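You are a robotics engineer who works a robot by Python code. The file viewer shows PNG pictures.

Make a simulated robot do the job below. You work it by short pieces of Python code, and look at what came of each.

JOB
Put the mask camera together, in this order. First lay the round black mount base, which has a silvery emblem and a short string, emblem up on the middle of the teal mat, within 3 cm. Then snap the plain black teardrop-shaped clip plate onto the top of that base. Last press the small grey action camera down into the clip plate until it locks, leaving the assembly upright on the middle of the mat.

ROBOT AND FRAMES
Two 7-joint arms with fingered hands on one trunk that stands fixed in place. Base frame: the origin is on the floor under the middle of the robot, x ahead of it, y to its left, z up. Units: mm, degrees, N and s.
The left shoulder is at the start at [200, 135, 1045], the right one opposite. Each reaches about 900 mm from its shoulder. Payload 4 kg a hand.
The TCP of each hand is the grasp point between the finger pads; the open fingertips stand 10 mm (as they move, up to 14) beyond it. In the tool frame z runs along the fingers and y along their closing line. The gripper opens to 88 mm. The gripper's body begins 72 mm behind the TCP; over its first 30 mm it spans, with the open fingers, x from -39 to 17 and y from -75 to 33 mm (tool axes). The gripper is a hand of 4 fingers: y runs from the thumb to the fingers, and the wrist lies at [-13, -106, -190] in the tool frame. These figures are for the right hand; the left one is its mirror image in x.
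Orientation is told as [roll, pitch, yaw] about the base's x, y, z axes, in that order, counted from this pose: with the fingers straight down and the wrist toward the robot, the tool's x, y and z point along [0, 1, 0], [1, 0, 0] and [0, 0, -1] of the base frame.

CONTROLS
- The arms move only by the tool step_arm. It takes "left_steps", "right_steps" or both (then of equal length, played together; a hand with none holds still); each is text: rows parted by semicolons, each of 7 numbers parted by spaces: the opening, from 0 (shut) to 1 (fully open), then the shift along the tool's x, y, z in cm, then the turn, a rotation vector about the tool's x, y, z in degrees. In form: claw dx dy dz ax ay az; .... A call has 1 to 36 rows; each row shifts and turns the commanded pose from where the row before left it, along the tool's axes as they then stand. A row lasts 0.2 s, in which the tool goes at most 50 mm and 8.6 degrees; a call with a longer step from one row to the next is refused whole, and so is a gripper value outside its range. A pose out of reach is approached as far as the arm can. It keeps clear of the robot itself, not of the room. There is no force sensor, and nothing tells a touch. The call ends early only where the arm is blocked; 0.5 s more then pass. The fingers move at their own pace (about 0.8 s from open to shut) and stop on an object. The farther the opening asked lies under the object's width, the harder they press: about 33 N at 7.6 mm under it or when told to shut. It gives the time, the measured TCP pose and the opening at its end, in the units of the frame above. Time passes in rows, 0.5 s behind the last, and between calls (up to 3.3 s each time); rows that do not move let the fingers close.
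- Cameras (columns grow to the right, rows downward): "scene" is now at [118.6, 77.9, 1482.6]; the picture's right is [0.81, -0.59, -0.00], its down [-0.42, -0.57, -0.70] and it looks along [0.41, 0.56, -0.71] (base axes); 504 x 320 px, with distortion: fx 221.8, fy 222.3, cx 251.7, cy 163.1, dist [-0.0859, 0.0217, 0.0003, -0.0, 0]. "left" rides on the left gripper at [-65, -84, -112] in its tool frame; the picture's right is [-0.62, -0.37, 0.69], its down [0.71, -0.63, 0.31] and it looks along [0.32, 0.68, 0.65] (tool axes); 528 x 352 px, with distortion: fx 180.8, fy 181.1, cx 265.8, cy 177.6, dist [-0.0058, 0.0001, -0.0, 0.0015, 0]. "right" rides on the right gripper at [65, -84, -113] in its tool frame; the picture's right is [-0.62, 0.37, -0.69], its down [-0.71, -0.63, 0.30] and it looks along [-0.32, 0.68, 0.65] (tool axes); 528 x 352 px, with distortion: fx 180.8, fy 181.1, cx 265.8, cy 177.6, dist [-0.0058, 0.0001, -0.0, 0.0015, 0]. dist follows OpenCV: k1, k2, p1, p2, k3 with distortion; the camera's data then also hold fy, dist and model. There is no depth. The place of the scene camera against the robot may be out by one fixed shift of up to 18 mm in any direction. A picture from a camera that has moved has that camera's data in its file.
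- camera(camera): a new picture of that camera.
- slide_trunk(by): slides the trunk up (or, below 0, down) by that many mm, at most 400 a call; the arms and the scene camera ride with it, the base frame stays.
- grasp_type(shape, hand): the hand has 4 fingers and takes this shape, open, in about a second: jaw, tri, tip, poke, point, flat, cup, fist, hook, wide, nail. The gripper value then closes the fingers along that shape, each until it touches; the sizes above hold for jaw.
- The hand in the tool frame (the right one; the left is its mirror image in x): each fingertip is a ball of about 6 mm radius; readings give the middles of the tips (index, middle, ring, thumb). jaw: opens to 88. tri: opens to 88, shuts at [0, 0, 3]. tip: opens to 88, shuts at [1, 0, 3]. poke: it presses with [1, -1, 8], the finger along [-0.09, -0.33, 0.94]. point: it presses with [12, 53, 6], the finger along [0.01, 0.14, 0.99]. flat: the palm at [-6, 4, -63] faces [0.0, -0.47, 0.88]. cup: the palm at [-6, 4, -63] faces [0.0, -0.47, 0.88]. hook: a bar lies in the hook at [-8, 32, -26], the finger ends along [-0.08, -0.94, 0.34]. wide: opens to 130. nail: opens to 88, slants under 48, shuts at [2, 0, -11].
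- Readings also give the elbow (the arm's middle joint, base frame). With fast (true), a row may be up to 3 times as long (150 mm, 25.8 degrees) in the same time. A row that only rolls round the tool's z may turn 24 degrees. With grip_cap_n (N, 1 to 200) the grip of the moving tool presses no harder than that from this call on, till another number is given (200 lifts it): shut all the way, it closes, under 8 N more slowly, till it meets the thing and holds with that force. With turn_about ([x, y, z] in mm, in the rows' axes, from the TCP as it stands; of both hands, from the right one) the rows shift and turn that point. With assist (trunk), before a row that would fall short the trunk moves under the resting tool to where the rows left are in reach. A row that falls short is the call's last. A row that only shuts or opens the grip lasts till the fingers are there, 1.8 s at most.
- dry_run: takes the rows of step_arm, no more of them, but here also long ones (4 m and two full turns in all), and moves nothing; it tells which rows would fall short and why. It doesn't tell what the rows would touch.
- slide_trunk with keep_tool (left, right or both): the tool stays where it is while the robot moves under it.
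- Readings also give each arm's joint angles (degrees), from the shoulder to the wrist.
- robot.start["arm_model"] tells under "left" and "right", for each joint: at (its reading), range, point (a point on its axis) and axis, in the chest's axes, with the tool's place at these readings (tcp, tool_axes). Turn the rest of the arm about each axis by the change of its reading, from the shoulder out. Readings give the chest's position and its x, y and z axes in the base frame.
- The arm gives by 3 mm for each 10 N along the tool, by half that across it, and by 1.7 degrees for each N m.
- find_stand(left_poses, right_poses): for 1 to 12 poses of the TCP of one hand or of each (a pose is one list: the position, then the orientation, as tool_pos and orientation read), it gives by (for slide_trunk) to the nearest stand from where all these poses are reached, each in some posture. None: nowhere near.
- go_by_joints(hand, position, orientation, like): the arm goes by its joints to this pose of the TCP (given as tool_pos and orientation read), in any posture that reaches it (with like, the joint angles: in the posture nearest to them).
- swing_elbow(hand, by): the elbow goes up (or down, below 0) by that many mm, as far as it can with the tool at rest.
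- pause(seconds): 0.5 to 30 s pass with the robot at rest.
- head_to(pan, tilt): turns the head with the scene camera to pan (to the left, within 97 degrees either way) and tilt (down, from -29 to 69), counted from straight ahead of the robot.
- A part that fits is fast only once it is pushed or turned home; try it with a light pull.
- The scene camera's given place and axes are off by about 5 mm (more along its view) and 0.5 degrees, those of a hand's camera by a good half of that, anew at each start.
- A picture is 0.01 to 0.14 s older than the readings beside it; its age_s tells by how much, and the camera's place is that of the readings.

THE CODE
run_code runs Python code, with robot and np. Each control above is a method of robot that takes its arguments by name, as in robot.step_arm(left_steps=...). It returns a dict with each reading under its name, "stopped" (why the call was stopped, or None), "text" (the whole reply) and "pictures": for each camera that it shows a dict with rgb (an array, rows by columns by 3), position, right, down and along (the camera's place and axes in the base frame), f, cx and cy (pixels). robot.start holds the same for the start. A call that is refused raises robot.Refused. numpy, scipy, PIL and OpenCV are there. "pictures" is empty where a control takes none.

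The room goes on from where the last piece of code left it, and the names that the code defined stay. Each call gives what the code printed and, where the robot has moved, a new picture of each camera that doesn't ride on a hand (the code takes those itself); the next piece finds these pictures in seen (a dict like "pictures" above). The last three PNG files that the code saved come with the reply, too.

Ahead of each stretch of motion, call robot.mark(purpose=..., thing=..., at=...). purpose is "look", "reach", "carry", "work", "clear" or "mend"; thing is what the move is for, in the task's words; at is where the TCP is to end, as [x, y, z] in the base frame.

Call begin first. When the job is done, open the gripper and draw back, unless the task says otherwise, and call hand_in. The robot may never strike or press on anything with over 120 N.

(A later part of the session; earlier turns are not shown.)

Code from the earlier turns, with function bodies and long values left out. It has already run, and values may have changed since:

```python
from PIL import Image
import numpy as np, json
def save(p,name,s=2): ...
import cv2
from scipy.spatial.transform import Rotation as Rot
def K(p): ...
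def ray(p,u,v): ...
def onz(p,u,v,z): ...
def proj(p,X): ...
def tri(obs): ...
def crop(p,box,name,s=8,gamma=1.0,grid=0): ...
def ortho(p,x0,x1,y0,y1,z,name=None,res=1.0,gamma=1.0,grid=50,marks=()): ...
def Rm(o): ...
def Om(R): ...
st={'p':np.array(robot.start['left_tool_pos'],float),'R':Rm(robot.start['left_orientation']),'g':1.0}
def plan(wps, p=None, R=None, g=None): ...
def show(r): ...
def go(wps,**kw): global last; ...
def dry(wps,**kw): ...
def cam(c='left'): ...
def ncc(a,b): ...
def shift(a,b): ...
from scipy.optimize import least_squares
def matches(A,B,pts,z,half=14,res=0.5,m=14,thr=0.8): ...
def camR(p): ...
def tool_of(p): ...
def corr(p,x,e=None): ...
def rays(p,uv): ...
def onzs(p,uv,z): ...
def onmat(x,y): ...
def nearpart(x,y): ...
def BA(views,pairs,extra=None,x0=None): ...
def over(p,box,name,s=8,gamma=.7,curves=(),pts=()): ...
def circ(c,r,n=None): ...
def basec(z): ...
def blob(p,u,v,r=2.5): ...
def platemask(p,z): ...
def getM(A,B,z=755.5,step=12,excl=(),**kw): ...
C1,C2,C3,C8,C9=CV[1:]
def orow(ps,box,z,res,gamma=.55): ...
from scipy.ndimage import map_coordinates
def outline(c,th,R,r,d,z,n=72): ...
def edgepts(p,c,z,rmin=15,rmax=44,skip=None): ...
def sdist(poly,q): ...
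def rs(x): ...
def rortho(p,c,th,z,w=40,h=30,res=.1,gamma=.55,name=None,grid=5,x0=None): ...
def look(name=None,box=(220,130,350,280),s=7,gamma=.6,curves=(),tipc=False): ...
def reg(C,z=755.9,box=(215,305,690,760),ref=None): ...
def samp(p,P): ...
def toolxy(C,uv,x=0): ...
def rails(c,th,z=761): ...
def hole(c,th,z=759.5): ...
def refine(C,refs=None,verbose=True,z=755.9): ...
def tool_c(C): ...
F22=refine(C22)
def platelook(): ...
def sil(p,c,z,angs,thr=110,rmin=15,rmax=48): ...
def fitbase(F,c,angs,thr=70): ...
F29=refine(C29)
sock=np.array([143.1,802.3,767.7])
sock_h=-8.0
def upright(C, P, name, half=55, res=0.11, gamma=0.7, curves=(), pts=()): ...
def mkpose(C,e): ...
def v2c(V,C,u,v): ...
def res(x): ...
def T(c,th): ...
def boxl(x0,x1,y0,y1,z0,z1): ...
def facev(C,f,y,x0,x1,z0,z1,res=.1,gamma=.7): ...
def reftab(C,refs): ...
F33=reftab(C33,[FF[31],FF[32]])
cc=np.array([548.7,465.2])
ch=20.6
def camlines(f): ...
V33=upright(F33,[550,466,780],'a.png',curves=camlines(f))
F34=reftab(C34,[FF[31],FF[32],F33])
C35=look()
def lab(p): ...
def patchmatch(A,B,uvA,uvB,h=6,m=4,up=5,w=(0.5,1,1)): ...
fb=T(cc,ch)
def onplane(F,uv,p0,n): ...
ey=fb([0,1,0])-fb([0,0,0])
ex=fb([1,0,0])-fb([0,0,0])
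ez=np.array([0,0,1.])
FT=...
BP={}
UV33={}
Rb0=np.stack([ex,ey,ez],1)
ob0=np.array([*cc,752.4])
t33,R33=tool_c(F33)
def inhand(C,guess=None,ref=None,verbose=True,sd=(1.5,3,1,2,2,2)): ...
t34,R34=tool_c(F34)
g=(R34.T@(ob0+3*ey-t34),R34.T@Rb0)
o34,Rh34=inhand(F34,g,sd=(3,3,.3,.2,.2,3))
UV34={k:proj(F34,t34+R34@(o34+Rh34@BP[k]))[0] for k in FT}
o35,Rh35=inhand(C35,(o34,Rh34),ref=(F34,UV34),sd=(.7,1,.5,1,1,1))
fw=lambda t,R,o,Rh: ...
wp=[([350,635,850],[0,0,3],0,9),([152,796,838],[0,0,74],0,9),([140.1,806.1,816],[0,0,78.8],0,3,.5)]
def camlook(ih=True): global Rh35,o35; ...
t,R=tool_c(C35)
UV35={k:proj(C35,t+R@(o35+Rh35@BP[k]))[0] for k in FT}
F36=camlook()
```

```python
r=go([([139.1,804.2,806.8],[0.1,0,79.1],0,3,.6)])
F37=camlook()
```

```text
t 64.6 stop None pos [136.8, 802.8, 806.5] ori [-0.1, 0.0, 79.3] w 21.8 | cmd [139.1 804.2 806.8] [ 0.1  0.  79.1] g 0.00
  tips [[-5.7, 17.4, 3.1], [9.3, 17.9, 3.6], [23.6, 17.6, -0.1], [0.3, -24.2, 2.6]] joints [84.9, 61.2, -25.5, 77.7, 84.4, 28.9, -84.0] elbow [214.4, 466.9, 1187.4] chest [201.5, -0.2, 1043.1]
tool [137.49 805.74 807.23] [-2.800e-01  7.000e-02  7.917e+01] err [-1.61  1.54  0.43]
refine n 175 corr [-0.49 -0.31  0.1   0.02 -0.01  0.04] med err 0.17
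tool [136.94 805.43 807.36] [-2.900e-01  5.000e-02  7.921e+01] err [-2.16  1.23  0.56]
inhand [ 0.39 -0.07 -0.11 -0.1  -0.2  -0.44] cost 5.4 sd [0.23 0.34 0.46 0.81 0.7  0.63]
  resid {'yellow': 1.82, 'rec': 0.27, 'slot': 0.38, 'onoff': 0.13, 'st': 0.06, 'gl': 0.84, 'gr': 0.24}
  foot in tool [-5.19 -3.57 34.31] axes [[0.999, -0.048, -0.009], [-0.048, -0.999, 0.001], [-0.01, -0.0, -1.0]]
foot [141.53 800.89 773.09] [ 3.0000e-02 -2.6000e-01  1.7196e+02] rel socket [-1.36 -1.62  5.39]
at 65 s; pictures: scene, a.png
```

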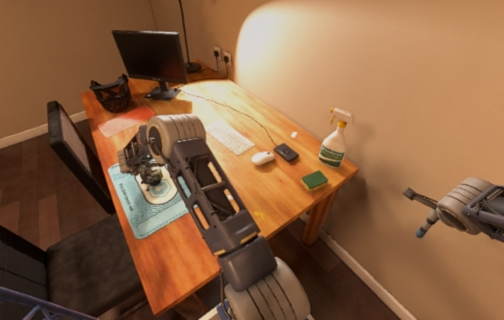

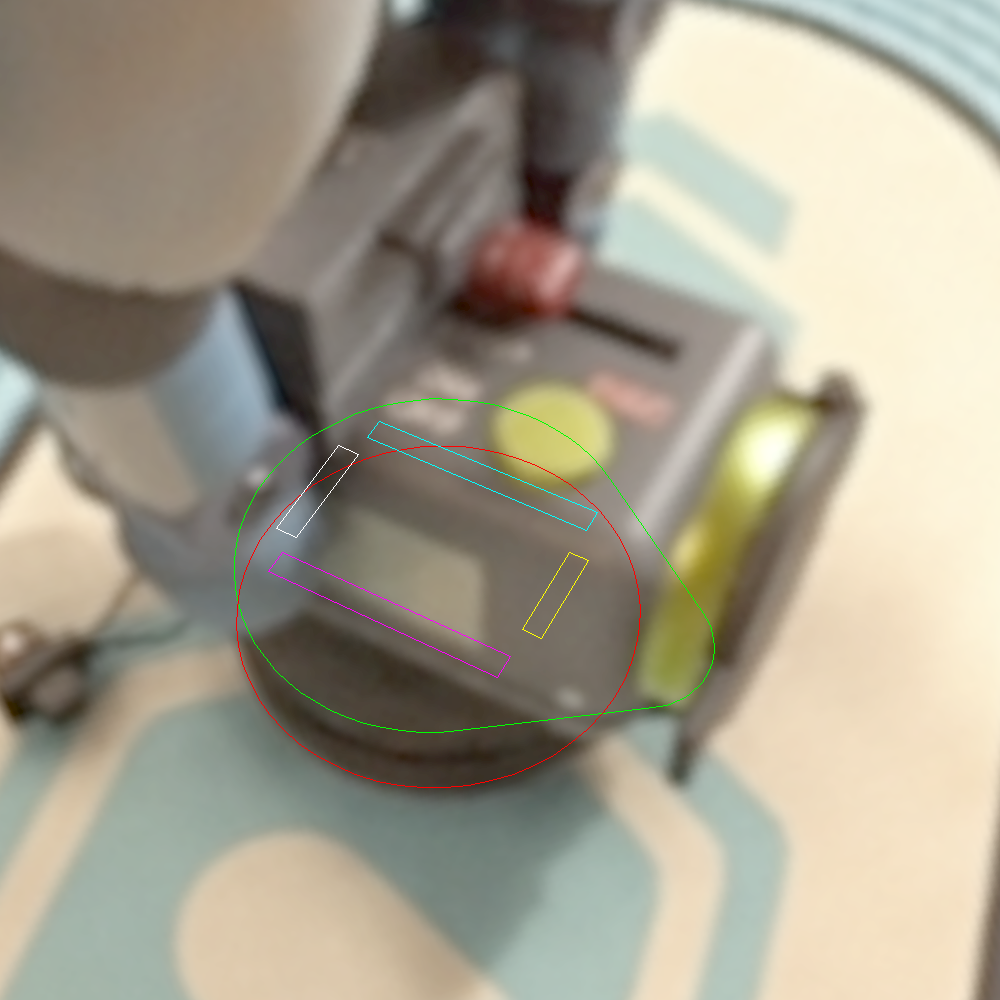

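```python
r=go([([140.3,805.2,805.2],None,0,2)])
F38=camlook()
```

```text
t 65.1 stop None pos [136.5, 803.5, 807.5] ori [-0.1, 0.0, 79.3] w 21.8 | cmd [140.3 805.2 805.2] [ 0.1  0.  79.1] g 0.00
  tips [[-5.7, 17.4, 3.1], [9.3, 17.9, 3.6], [23.6, 17.6, -0.1], [0.3, -24.2, 2.6]] joints [84.8, 61.3, -25.5, 77.6, 84.4, 28.8, -83.8] elbow [214.4, 466.9, 1187.4] chest [201.5, -0.2, 1043.2]
tool [137.45 805.48 806.83] [-2.200e-01  5.000e-02  7.919e+01] err [-2.85  0.28  1.63]
refine n 170 corr [ 0.21  0.44  0.17  0.03 -0.03  0.02] med err 0.12
tool [137.69 805.96 807.03] [-2.50e-01  2.00e-02  7.92e+01] err [-2.61  0.76  1.83]
inhand [ 0.42 -0.12 -0.38  0.   -0.08 -0.86] cost 5.2 sd [0.23 0.33 0.45 0.8  0.69 0.58]
  resid {'yellow': 2.04, 'rec': 0.3, 'slot': 0.14, 'onoff': 0.02, 'st': 0.05, 'gl': 0.69, 'gr': 0.33}
  foot in tool [-5.21 -3.66 34.04] axes [[0.999, -0.041, -0.007], [-0.041, -0.999, -0.001], [-0.007, 0.001, -1.0]]
foot [142.27 801.35 773.01] [ 9.0000e-02 -1.7000e-01  1.7154e+02] rel socket [-0.69 -1.06  5.31]
at 65 s; pictures: scene, a.png
```

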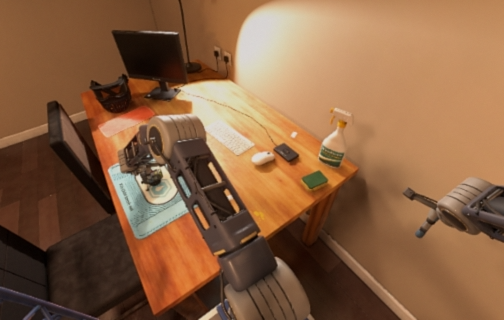

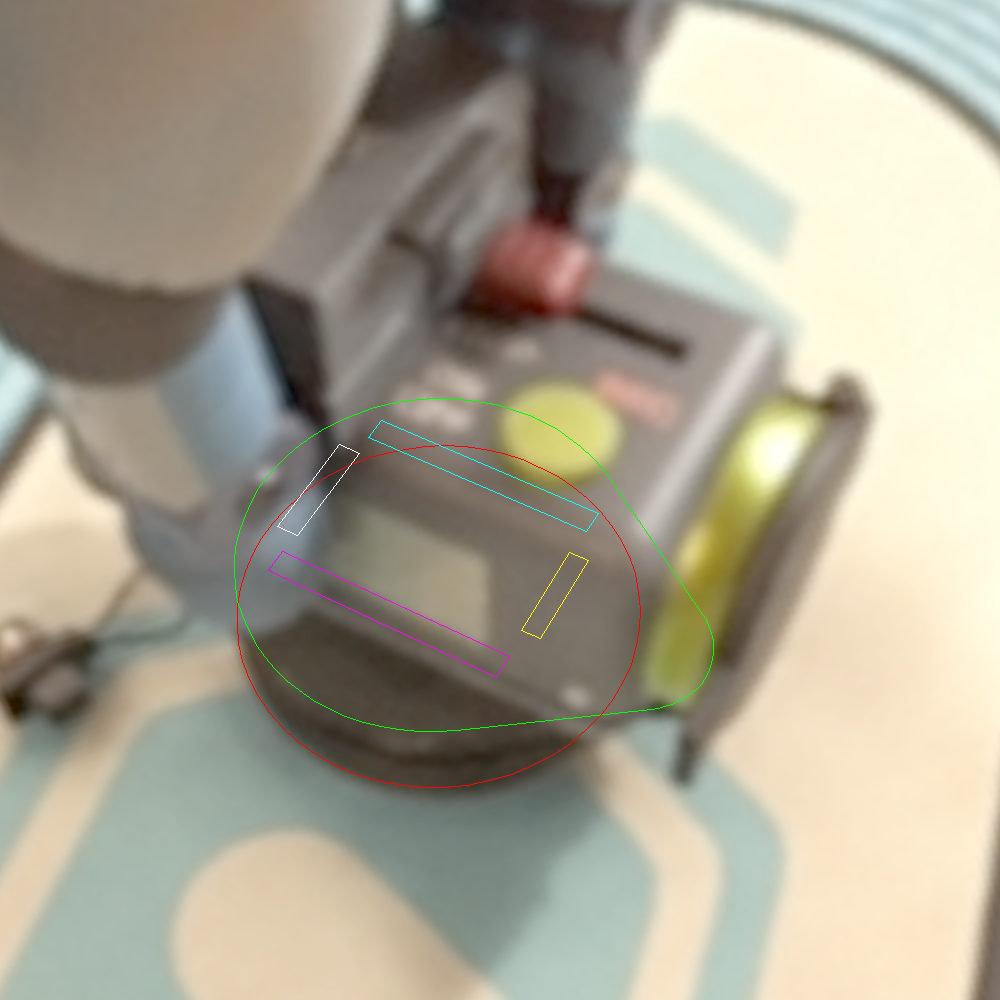

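```python
robot.mark(purpose='work',thing='small grey action camera',at=[138,807,802])
r=go([([141.0,806.2,805.2],None,0,1),([141.0,806.2,802.2],None,0,3)])
F39=camlook()
```

```text
t 66.0 stop None pos [138.7, 805.5, 804.6] ori [-0.1, 0.0, 79.3] w 21.8 | cmd [141.  806.2 802.2] [ 0.1  0.  79.1] g 0.00
  tips [[-5.7, 17.4, 3.1], [9.3, 17.9, 3.6], [23.6, 17.6, -0.1], [0.3, -24.2, 2.6]] joints [84.8, 61.8, -25.4, 77.1, 84.4, 28.7, -83.7] elbow [215.7, 466.4, 1185.4] chest [201.5, -0.2, 1043.1]
tool [138.61 806.82 803.59] [-2.800e-01  4.000e-02  7.916e+01] err [-2.39  0.62  1.39]
refine n 178 corr [ 0.31  0.57  0.43  0.03  0.   -0.02] med err 0.16
tool [138.96 807.46 804.07] [-2.800e-01  1.000e-02  7.914e+01] err [-2.04  1.26  1.87]
inhand [ 0.55 -0.19 -0.36 -0.3   0.13 -0.95] cost 7.0 sd [0.21 0.36 0.47 0.8  0.69 0.55]
  resid {'yellow': 1.94, 'rec': 0.25, 'slot': 0.18, 'onoff': 0.13, 'st': 0.19, 'gl': 1.09, 'gr': 0.44, 'ringR': 0.34}
  foot in tool [-5.17 -3.59 34.06] axes [[0.999, -0.039, -0.004], [-0.039, -0.999, 0.004], [-0.004, -0.004, -1.0]]
foot [143.52 802.93 770.04] [-2.3000e-01  7.0000e-02  1.7138e+02] rel socket [0.33 0.68 2.34]
at 66 s; pictures: scene, a.png
```

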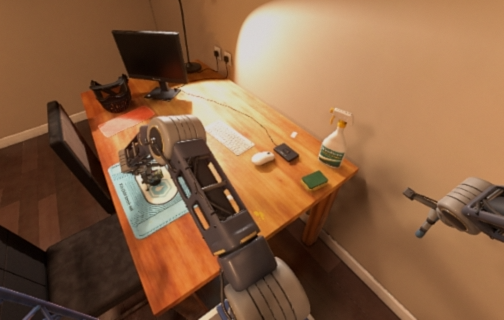

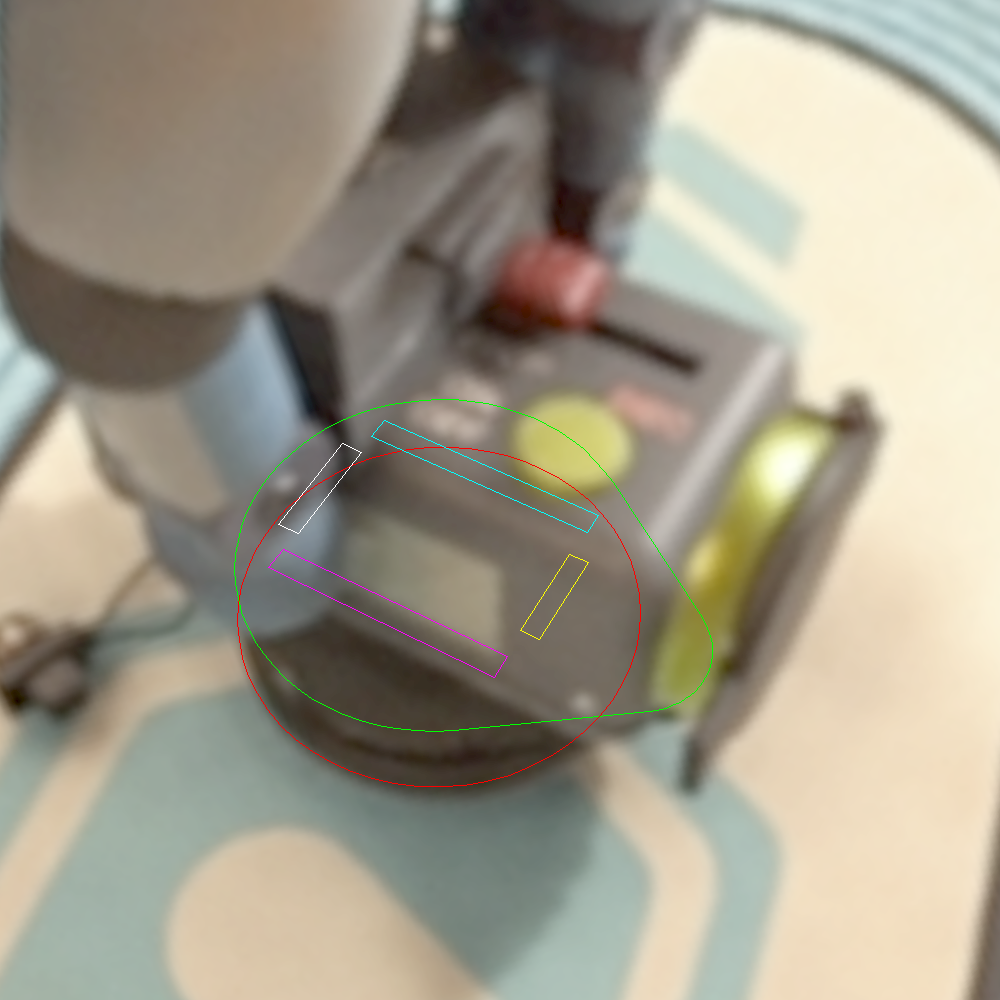

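```python
r=go([([140.8,805.6,798.2],None,0,4)])
F40=camlook()
```

```text
t 66.9 stop None pos [140.1, 805.7, 802.0] ori [0.0, -0.3, 79.2] w 21.8 | cmd [140.8 805.6 798.2] [ 0.1  0.  79.1] g 0.00
  tips [[-5.3, 17.2, 3.4], [9.3, 17.9, 3.6], [23.6, 17.6, -0.1], [0.3, -24.2, 2.6]] joints [84.9, 61.7, -25.0, 77.4, 85.1, 28.3, -84.6] elbow [213.7, 467.5, 1183.9] chest [201.5, -0.4, 1043.2]
tool [139.13 806.91 803.15] [-0.2  -0.21 79.17] err [-1.67  1.31  4.95]
refine n 180 corr [0.   0.24 0.37 0.02 0.01 0.  ] med err 0.16
tool [139.1  807.18 803.56] [-0.18 -0.22 79.17] err [-1.7   1.58  5.36]
inhand [ 0.87 -0.1  -0.33  0.16  0.17 -0.44] cost 6.8 sd [0.24 0.36 0.49 0.82 0.72 0.61]
  resid {'yellow': 1.91, 'rec': 0.33, 'slot': 0.03, 'onoff': 0.06, 'st': 0.05, 'gl': 1.54, 'gr': 0.79}
  foot in tool [-4.89 -3.71 34.09] axes [[0.999, -0.048, -0.003], [-0.048, -0.999, -0.004], [-0.003, 0.004, -1.0]]
foot [143.33 802.73 769.47] [1.0000e-02 3.0000e-02 1.7193e+02] rel socket [0.17 0.45 1.77]
at 67 s; pictures: scene, a.png
```

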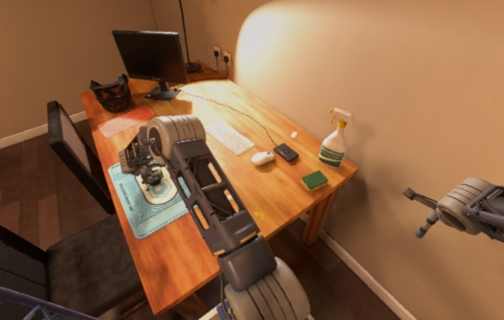

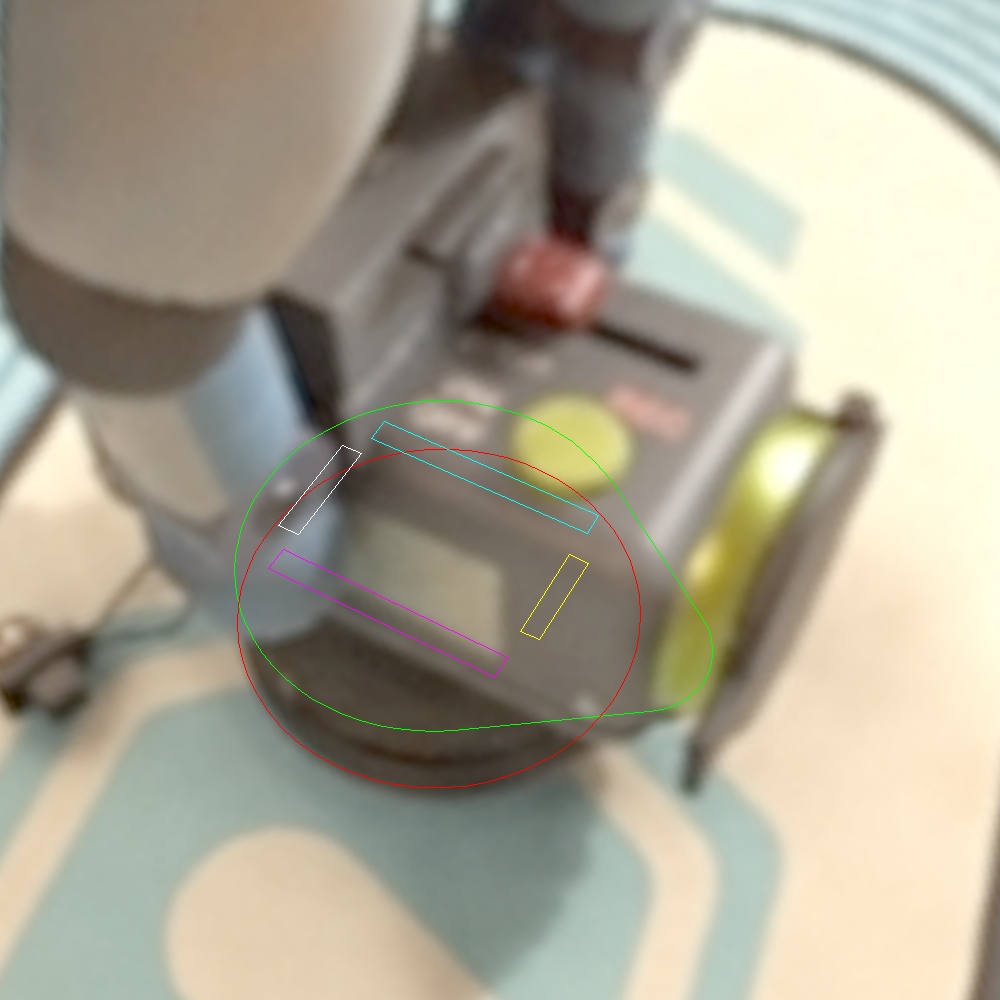

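```python
r=go([([140.8,805.0,791],None,0,5)])
F41=camlook()
```

```text
t 68.0 stop None pos [138.6, 804.9, 803.5] ori [0.2, -0.5, 79.3] w 21.9 | cmd [140.8 805.  791. ] [ 0.1  0.  79.1] g 0.00
  tips [[-5.0, 16.9, 3.4], [9.6, 17.0, 3.4], [23.6, 17.6, -0.1], [0.3, -24.7, 2.6]] joints [85.0, 61.7, -24.7, 77.4, 85.7, 27.9, -85.4] elbow [213.6, 467.6, 1184.7] chest [201.4, -0.7, 1043.3]
tool [139.04 806.82 803.39] [ 3.000e-02 -4.700e-01  7.925e+01] err [-1.76  1.82 12.39]
refine n 183 corr [ 0.32  0.55 -0.63  0.   -0.03 -0.01] med err 0.17
tool [139.42 807.39 802.75] [ 1.000e-02 -4.800e-01  7.924e+01] err [-1.38  2.39 11.75]
inhand [ 0.39  0.03 -0.27  0.08  0.17 -0.12] cost 11.1 sd [0.27 0.47 0.6  0.95 0.77 0.78]
  resid {'yellow': 2.39, 'rec': 1.41, 'slot': 1.14, 'onoff': 1.39, 'st': 1.4, 'gl': 2.29, 'gr': 0.05}
  foot in tool [-5.36 -3.54 34.15] axes [[0.999, -0.054, -0.003], [-0.054, -0.999, -0.002], [-0.003, 0.002, -1.0]]
foot [144.08 803.19 768.57] [-3.5000e-01 -1.5000e-01  1.7232e+02] rel socket [0.85 1.02 0.87]
at 68 s; pictures: scene, a.png
```

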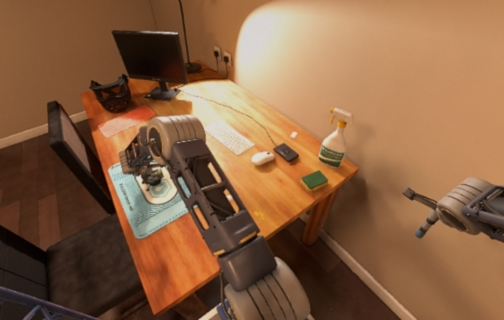

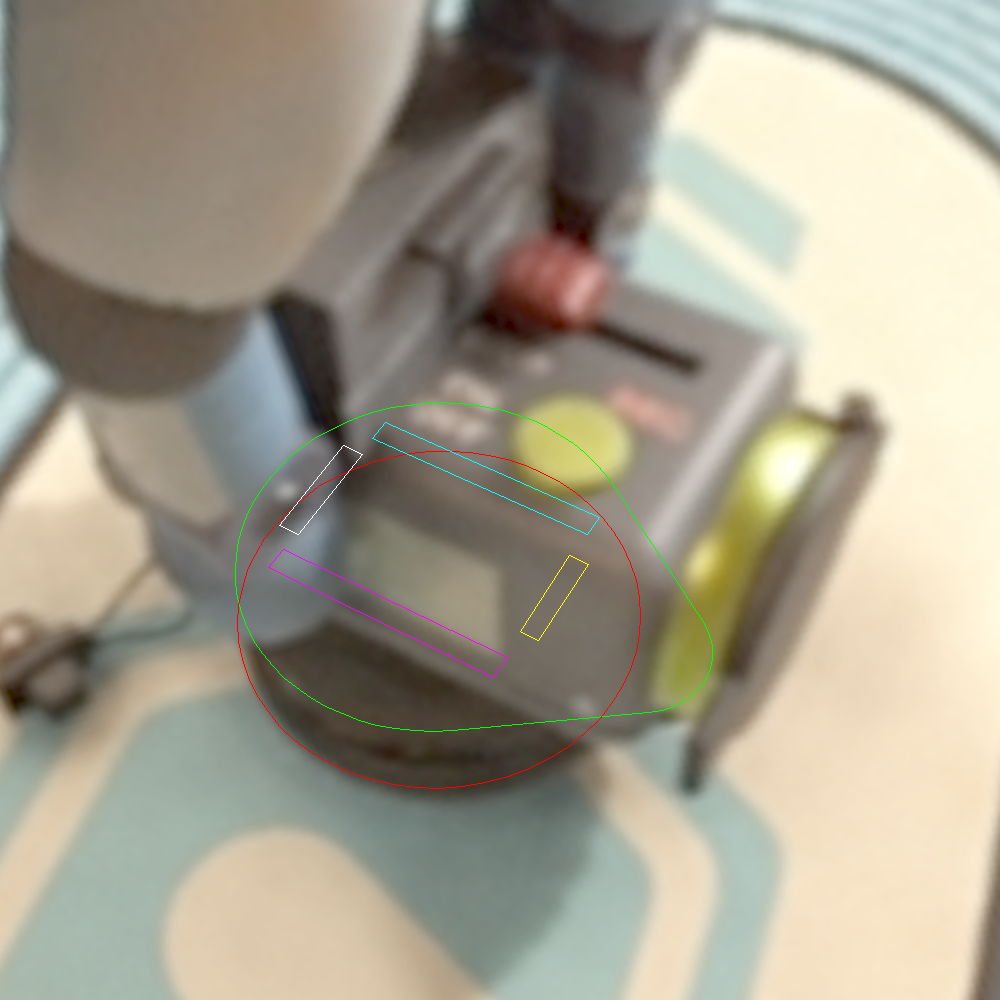

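```python
robot.mark(purpose='work',thing='small grey action camera',at=[139,807,808])
r=go([([140.8,805.8,807.5],None,0,5)])
F42=camlook()
a=upright(F41,[sock[0]+8,sock[1],775],None,res=.16,gamma=.5)['im']; b=upright(F42,[sock[0]+8,sock[1],775],None,res=.16,gamma=.5)['im']
Image.fromarray(np.hstack([a,b])).save('b.png')
```

```text
t 69.4 stop None pos [141.4, 804.0, 807.4] ori [0.0, -0.1, 79.4] w 21.8 | cmd [140.8 805.8 807.5] [ 0.1  0.  79.1] g 0.00
  tips [[-5.4, 18.4, 3.8], [9.0, 18.1, 2.8], [23.0, 17.6, 0.3], [-1.1, -24.4, 2.9]] joints [84.7, 61.0, -25.2, 77.8, 84.4, 28.4, -84.0] elbow [214.6, 465.1, 1190.4] chest [201.5, -0.2, 1043.0]
tool [139.63 805.2  807.86] [-5.000e-02  3.000e-02  7.919e+01] err [-1.17 -0.6   0.36]
refine n 170 corr [ 0.54  0.73 -0.08  0.07 -0.08  0.01] med err 0.16
tool [140.31 806.05 807.83] [-1.20e-01 -6.00e-02  7.92e+01] err [-0.49  0.25  0.33]
inhand [ 0.03 -0.09  0.26  0.04 -0.3  -0.22] cost 4.2 sd [0.2  0.35 0.45 0.81 0.68 0.61]
  resid {'yellow': 1.88, 'rec': 0.23, 'slot': 0.16, 'onoff': 0.1, 'st': 0.07, 'gr': 0.07, 'ringL': 0.87}
  foot in tool [-5.5  -3.66 34.68] axes [[0.999, -0.052, -0.011], [-0.052, -0.999, -0.002], [-0.011, 0.002, -1.0]]
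foot [145.11 801.45 773.16] [ 5.0000e-02 -5.2000e-01  1.7217e+02] rel socket [ 2.11 -0.57  5.46]
at 69 s; pictures: scene, a.png, b.png
```

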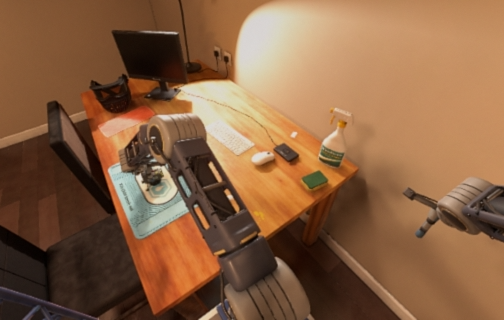

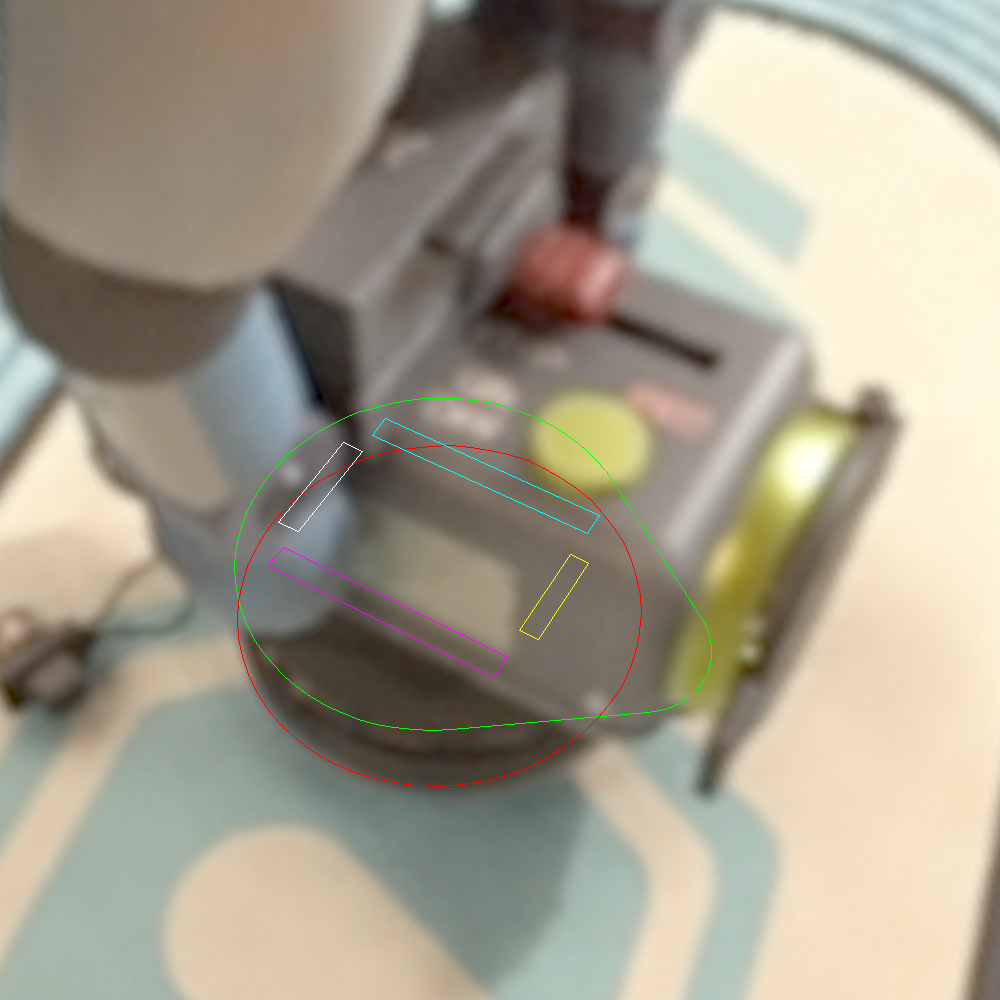

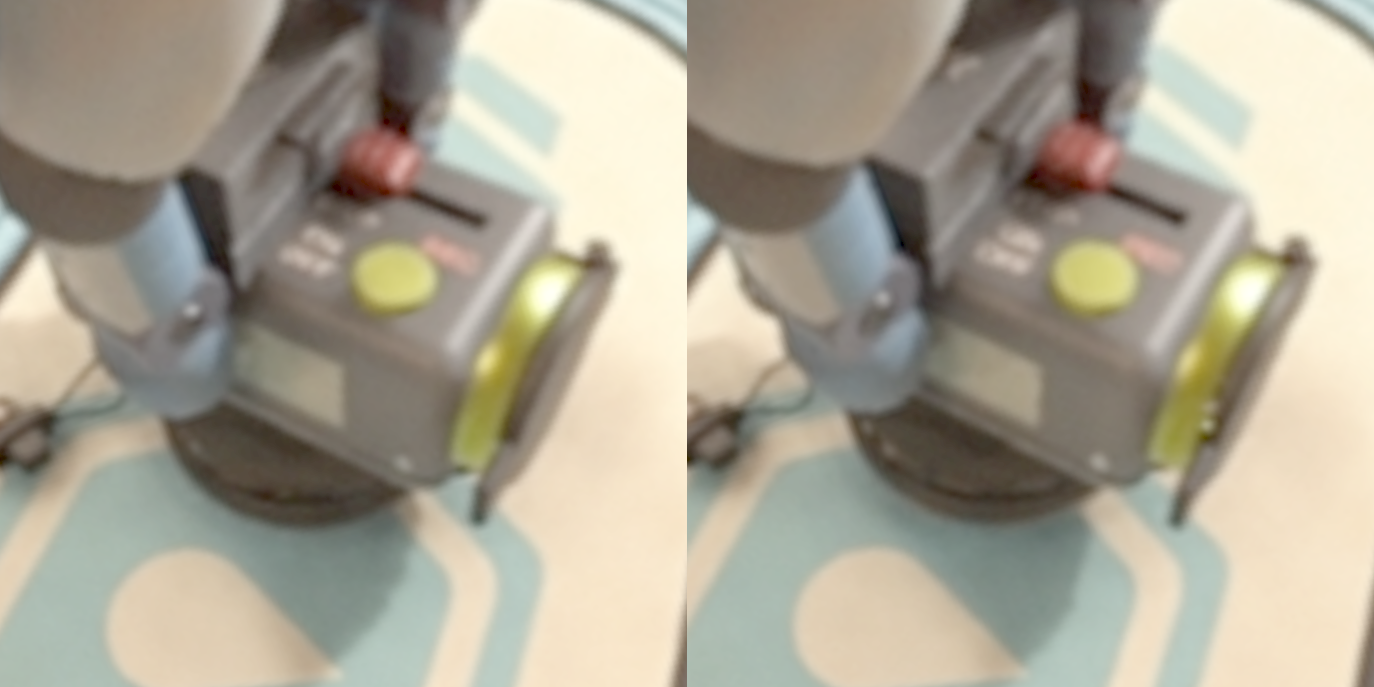

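```python
def edge_raw(p,c,angs,r0=14,r1=36):
    ch=p['rgb'].astype(float).mean(2); out=[]
    for a in angs:
        rr=np.arange(r0,r1,.05); u=c[0]+rr*np.cos(np.radians(a)); v=c[1]+rr*np.sin(np.radians(a))
        w=map_coordinates(ch,[v,u],order=3); g=np.gradient(np.convolve(w,np.ones(15)/15,'same')); g[:20]=0;g[-20:]=0
        i=np.argmax(g); out.append((u[i],v[i]))
    return np.array(out)
res_={}
for nm,F in (('37',F37),('38',F38),('39',F39),('40',F40),('41',F41),('42',F42)):
    c=proj(F,[*sock[:2],756.5])[0]; e=edge_raw(F,c,range(10,95,6),r0=17,r1=32); P=onzs(F,e,756.5)
    res_[nm]=P; print(nm,np.round(np.hypot(P[:,0]-sock[0],P[:,1]-sock[1]),1))
t40,R40=tool_c(F40); t42,R42=tool_c(F42)
rim=circ([*sock[:2],756.5],25.6); rim2=(rim-t40)@R40@R42.T+t42+[0,0,-.5]
over(F42,(285,185,355,260),'a.png',13,.5,[rim,rim2]); over(F40,(285,185,355,260),'b.png',13,.5,[rim])
```

```text
37 [26.5 26.2 26.2 26.1 25.8 25.6 25.5 25.4 25.2 24.9 24.8 24.8 24.8 24.9
 25.1]
38 [26.4 26.4 26.3 26.2 26.1 25.8 25.6 25.5 25.4 25.1 25.  25.  24.9 25.
 25.2]
39 [26.9 26.3 26.4 26.3 26.  25.9 25.7 25.6 25.6 25.2 25.2 24.9 24.8 24.8
 24.9]
40 [26.5 26.5 26.4 26.4 25.9 25.7 25.7 25.5 25.3 25.3 25.  24.9 24.7 24.8
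 24.8]
41 [26.8 26.8 26.7 26.6 26.1 25.8 25.8 25.5 25.4 25.3 25.  24.7 24.7 24.6
 24.7]
42 [25.7 25.9 25.9 25.7 25.4 25.4 24.8 24.5 24.6 24.5 24.7 24.6 24.8 24.7
 24.9]
at 69 s; pictures: a.png, b.png
```

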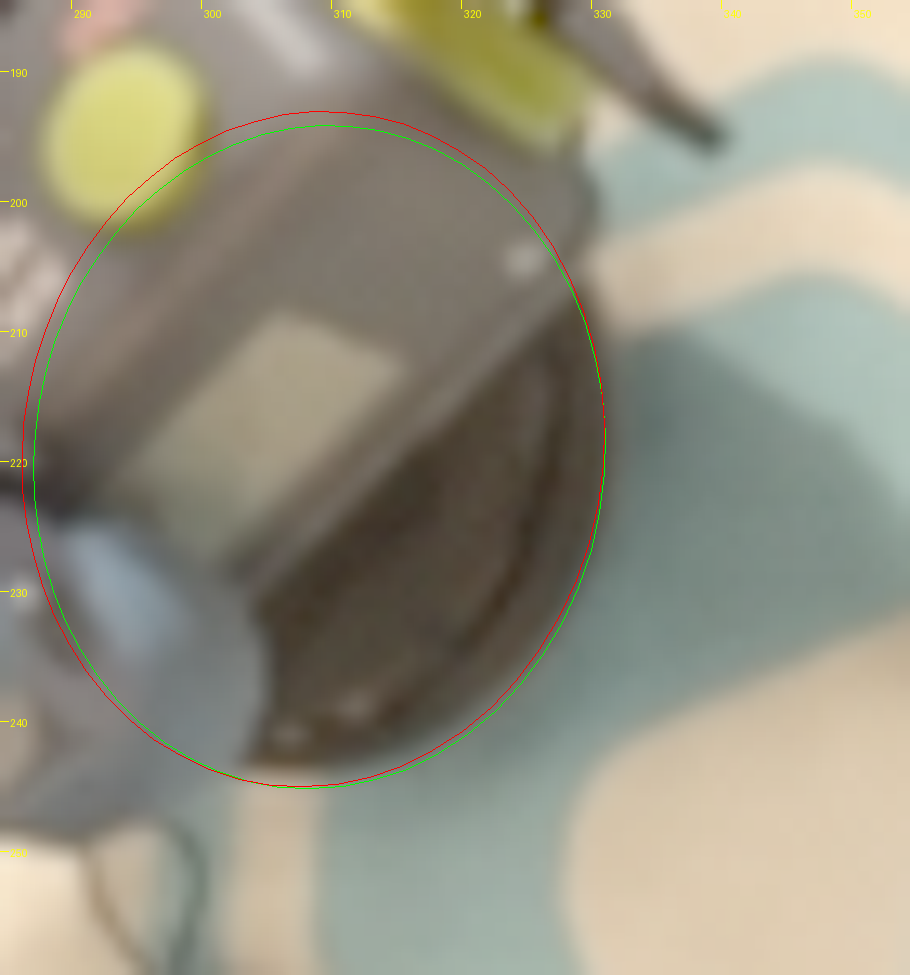

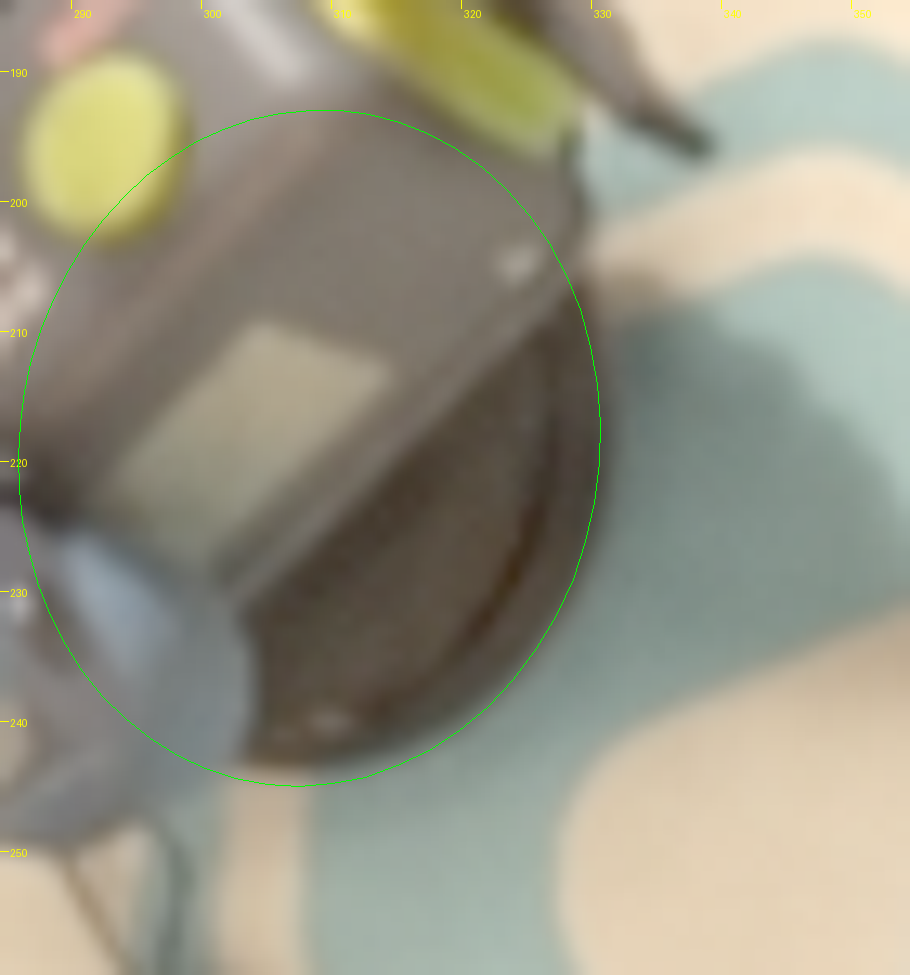

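```python
r=go([([141.5,807.8,816.5],None,0,2,.5)])
F43=camlook()
t43,R43=tool_c(F43)
rim3=(rim-t40)@R40@R43.T+t43+[0,0,-.5]
over(F43,(275,180,355,290),'a.png',9,.5,[rim,rim3])
```

```text
t 70.2 stop None pos [141.0, 806.0, 818.1] ori [0.0, -0.1, 79.4] w 21.8 | cmd [141.5 807.8 816.5] [ 0.1  0.  79.1] g 0.00
  tips [[-5.4, 18.4, 3.8], [9.0, 18.1, 2.8], [23.0, 17.6, 0.3], [-1.1, -24.4, 2.9]] joints [84.2, 60.3, -26.1, 77.6, 82.7, 29.1, -81.8] elbow [219.5, 465.1, 1190.3] chest [201.5, -0.2, 1043.1]
tool [140.44 807.27 817.66] [-2.000e-02 -2.000e-02  7.922e+01] err [-1.06 -0.53  1.16]
refine n 166 corr [ 0.06  0.43  0.26  0.05 -0.05 -0.  ] med err 0.14
tool [140.59 807.81 817.98] [-6.000e-02 -8.000e-02  7.922e+01] err [-0.91  0.01  1.48]
inhand [-0.03 -0.15  0.23  0.17 -0.18 -0.37] cost 5.8 sd [0.21 0.34 0.45 0.81 0.68 0.57]
  resid {'yellow': 1.9, 'rec': 0.26, 'slot': 0.11, 'onoff': 0.11, 'st': 0.06, 'gl': 1.49, 'gr': 0.07, 'ringL': 0.63}
  foot in tool [-5.62 -3.77 34.65] axes [[0.999, -0.049, -0.009], [-0.049, -0.999, -0.004], [-0.009, 0.005, -1.0]]
foot [145.45 803.09 783.33] [ 1.6000e-01 -4.6000e-01  1.7204e+02] rel socket [ 2.22  1.11 15.63]
at 70 s; pictures: scene, a.png
```

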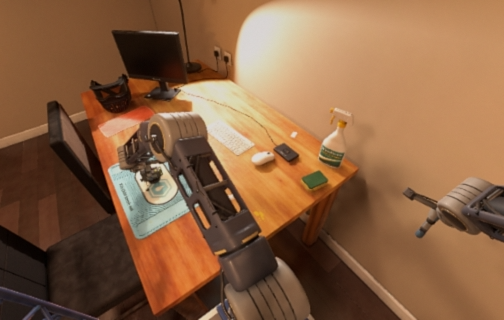

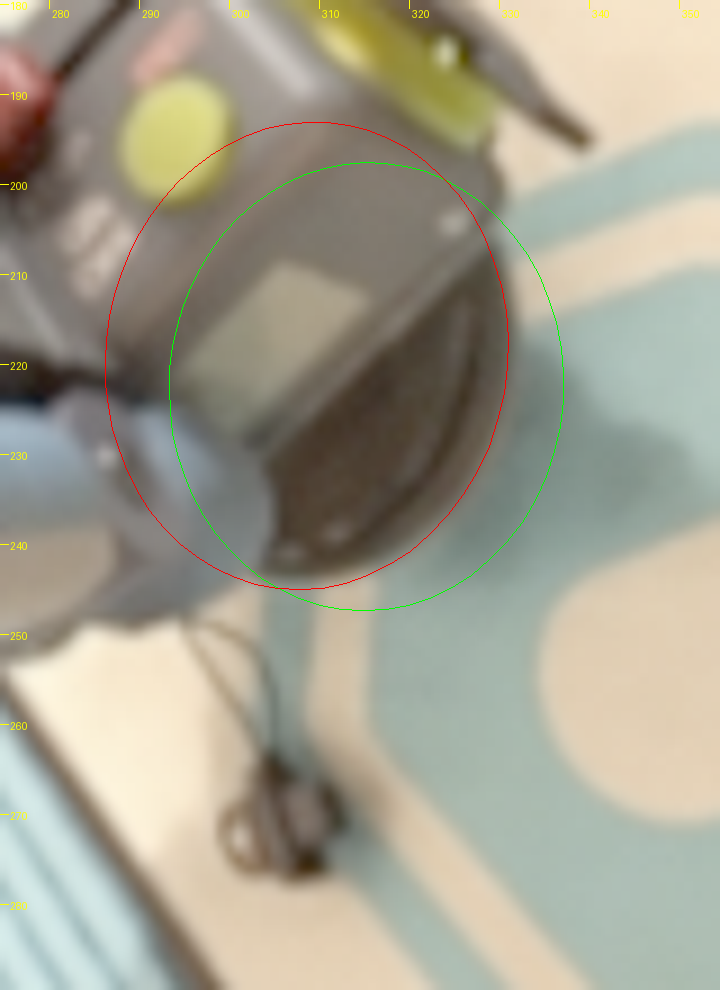

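```python
robot.mark(purpose='carry',thing='mask camera assembly',at=[142,809,804])
r=go([([143.6,808.3,801.2],None,0,5,.7)])
F44=camlook()
```

```text
t 71.4 stop None pos [141.5, 807.3, 803.6] ori [0.0, -0.2, 79.4] w 21.3 | cmd [143.6 808.3 801.2] [ 0.1  0.  79.1] g 0.00
  tips [[-5.4, 18.4, 3.8], [9.0, 18.1, 2.8], [23.0, 17.6, 0.3], [-1.1, -24.4, 2.9]] joints [84.8, 61.6, -24.8, 77.3, 84.5, 28.0, -84.0] elbow [214.3, 467.1, 1183.9] chest [201.5, -0.3, 1043.2]
tool [141.96 807.62 803.9 ] [-0.09 -0.09 79.18] err [-1.64 -0.68  2.7 ]
refine n 162 corr [ 0.    0.18  0.08  0.03 -0.04  0.02] med err 0.15
tool [142.   807.85 804.  ] [-0.12 -0.13 79.2 ] err [-1.6  -0.45  2.8 ]
inhand [ 0.33 -0.17 -0.26 -0.04  0.06 -0.45] cost 3.8 sd [0.23 0.36 0.49 0.81 0.71 0.62]
  resid {'yellow': 1.86, 'rec': 0.34, 'slot': 0.04, 'onoff': 0.09, 'st': 0.03, 'gr': 0.46}
  foot in tool [-5.36 -3.69 34.16] axes [[0.999, -0.048, -0.005], [-0.048, -0.999, -0.0], [-0.005, 0.001, -1.0]]
foot [146.66 803.28 769.84] [-1.1000e-01 -1.5000e-01  1.7195e+02] rel socket [3.39 1.47 2.14]
at 71 s; pictures: scene, a.png
```

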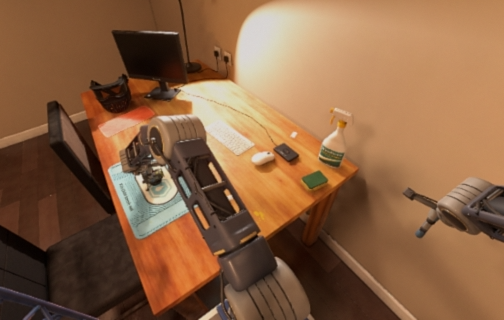

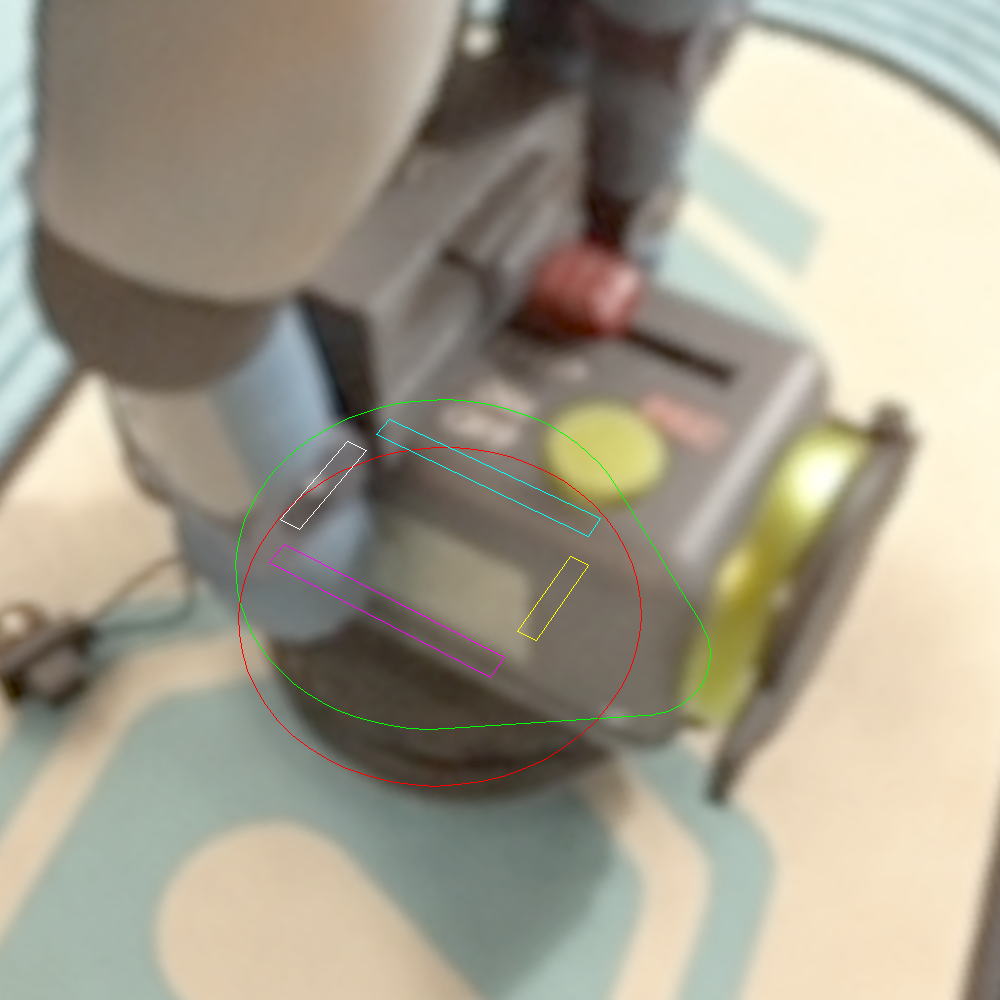

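```python
robot.mark(purpose='clear',thing='mask camera assembly',at=[190,690,930])
r=go([([143.6,808.3,802.2],None,0.5,1),(None,None,1.0,1),([143.6,806.5,860],None,1.0,3),([190,700,930],[0,0,85],1.0,5,.4)])
C45=look(); F45=refine(C45,refs=[C2,C8,F29,C1])
save(C45,'b.png')
fin=np.array([146.5,803]); 
ff=lambda P:T(fin,172)(np.array(P,float)+[0,0,769.5-752.4])
upright(F45,[146,803,785],'a.png',gamma=.6,half=65,res=.13,curves=camlines(ff)+[circ([*fin,756.5],25)])
S45=cam('scene'); crop(S45,(100,130,220,245),'c.png',8,.8)
```

```text
t 79.3 stop None pos [188.1, 698.6, 930.2] ori [0.2, 0.0, 85.1] w 82.4 | cmd [190. 700. 930.] [ 0.  0. 85.] g 1.00
  tips [[-5.0, 49.3, 1.8], [8.5, 50.0, 2.2], [22.6, 50.3, 0.1], [-1.1, -49.7, 0.9]] joints [71.0, 34.6, -30.8, 107.0, 81.3, 20.8, -79.8] elbow [258.3, 360.1, 1322.9] chest [200.8, 1.2, 1044.6]
tool [189.02 698.58 930.68] [1.200e-01 1.000e-02 8.494e+01] err [-0.98 -1.42  0.68]
refine n 34 corr [-0.76  1.23  0.72  0.06  0.04  0.1 ] med err 0.28
at 79 s; pictures: scene, b.png, a.png, c.png
```

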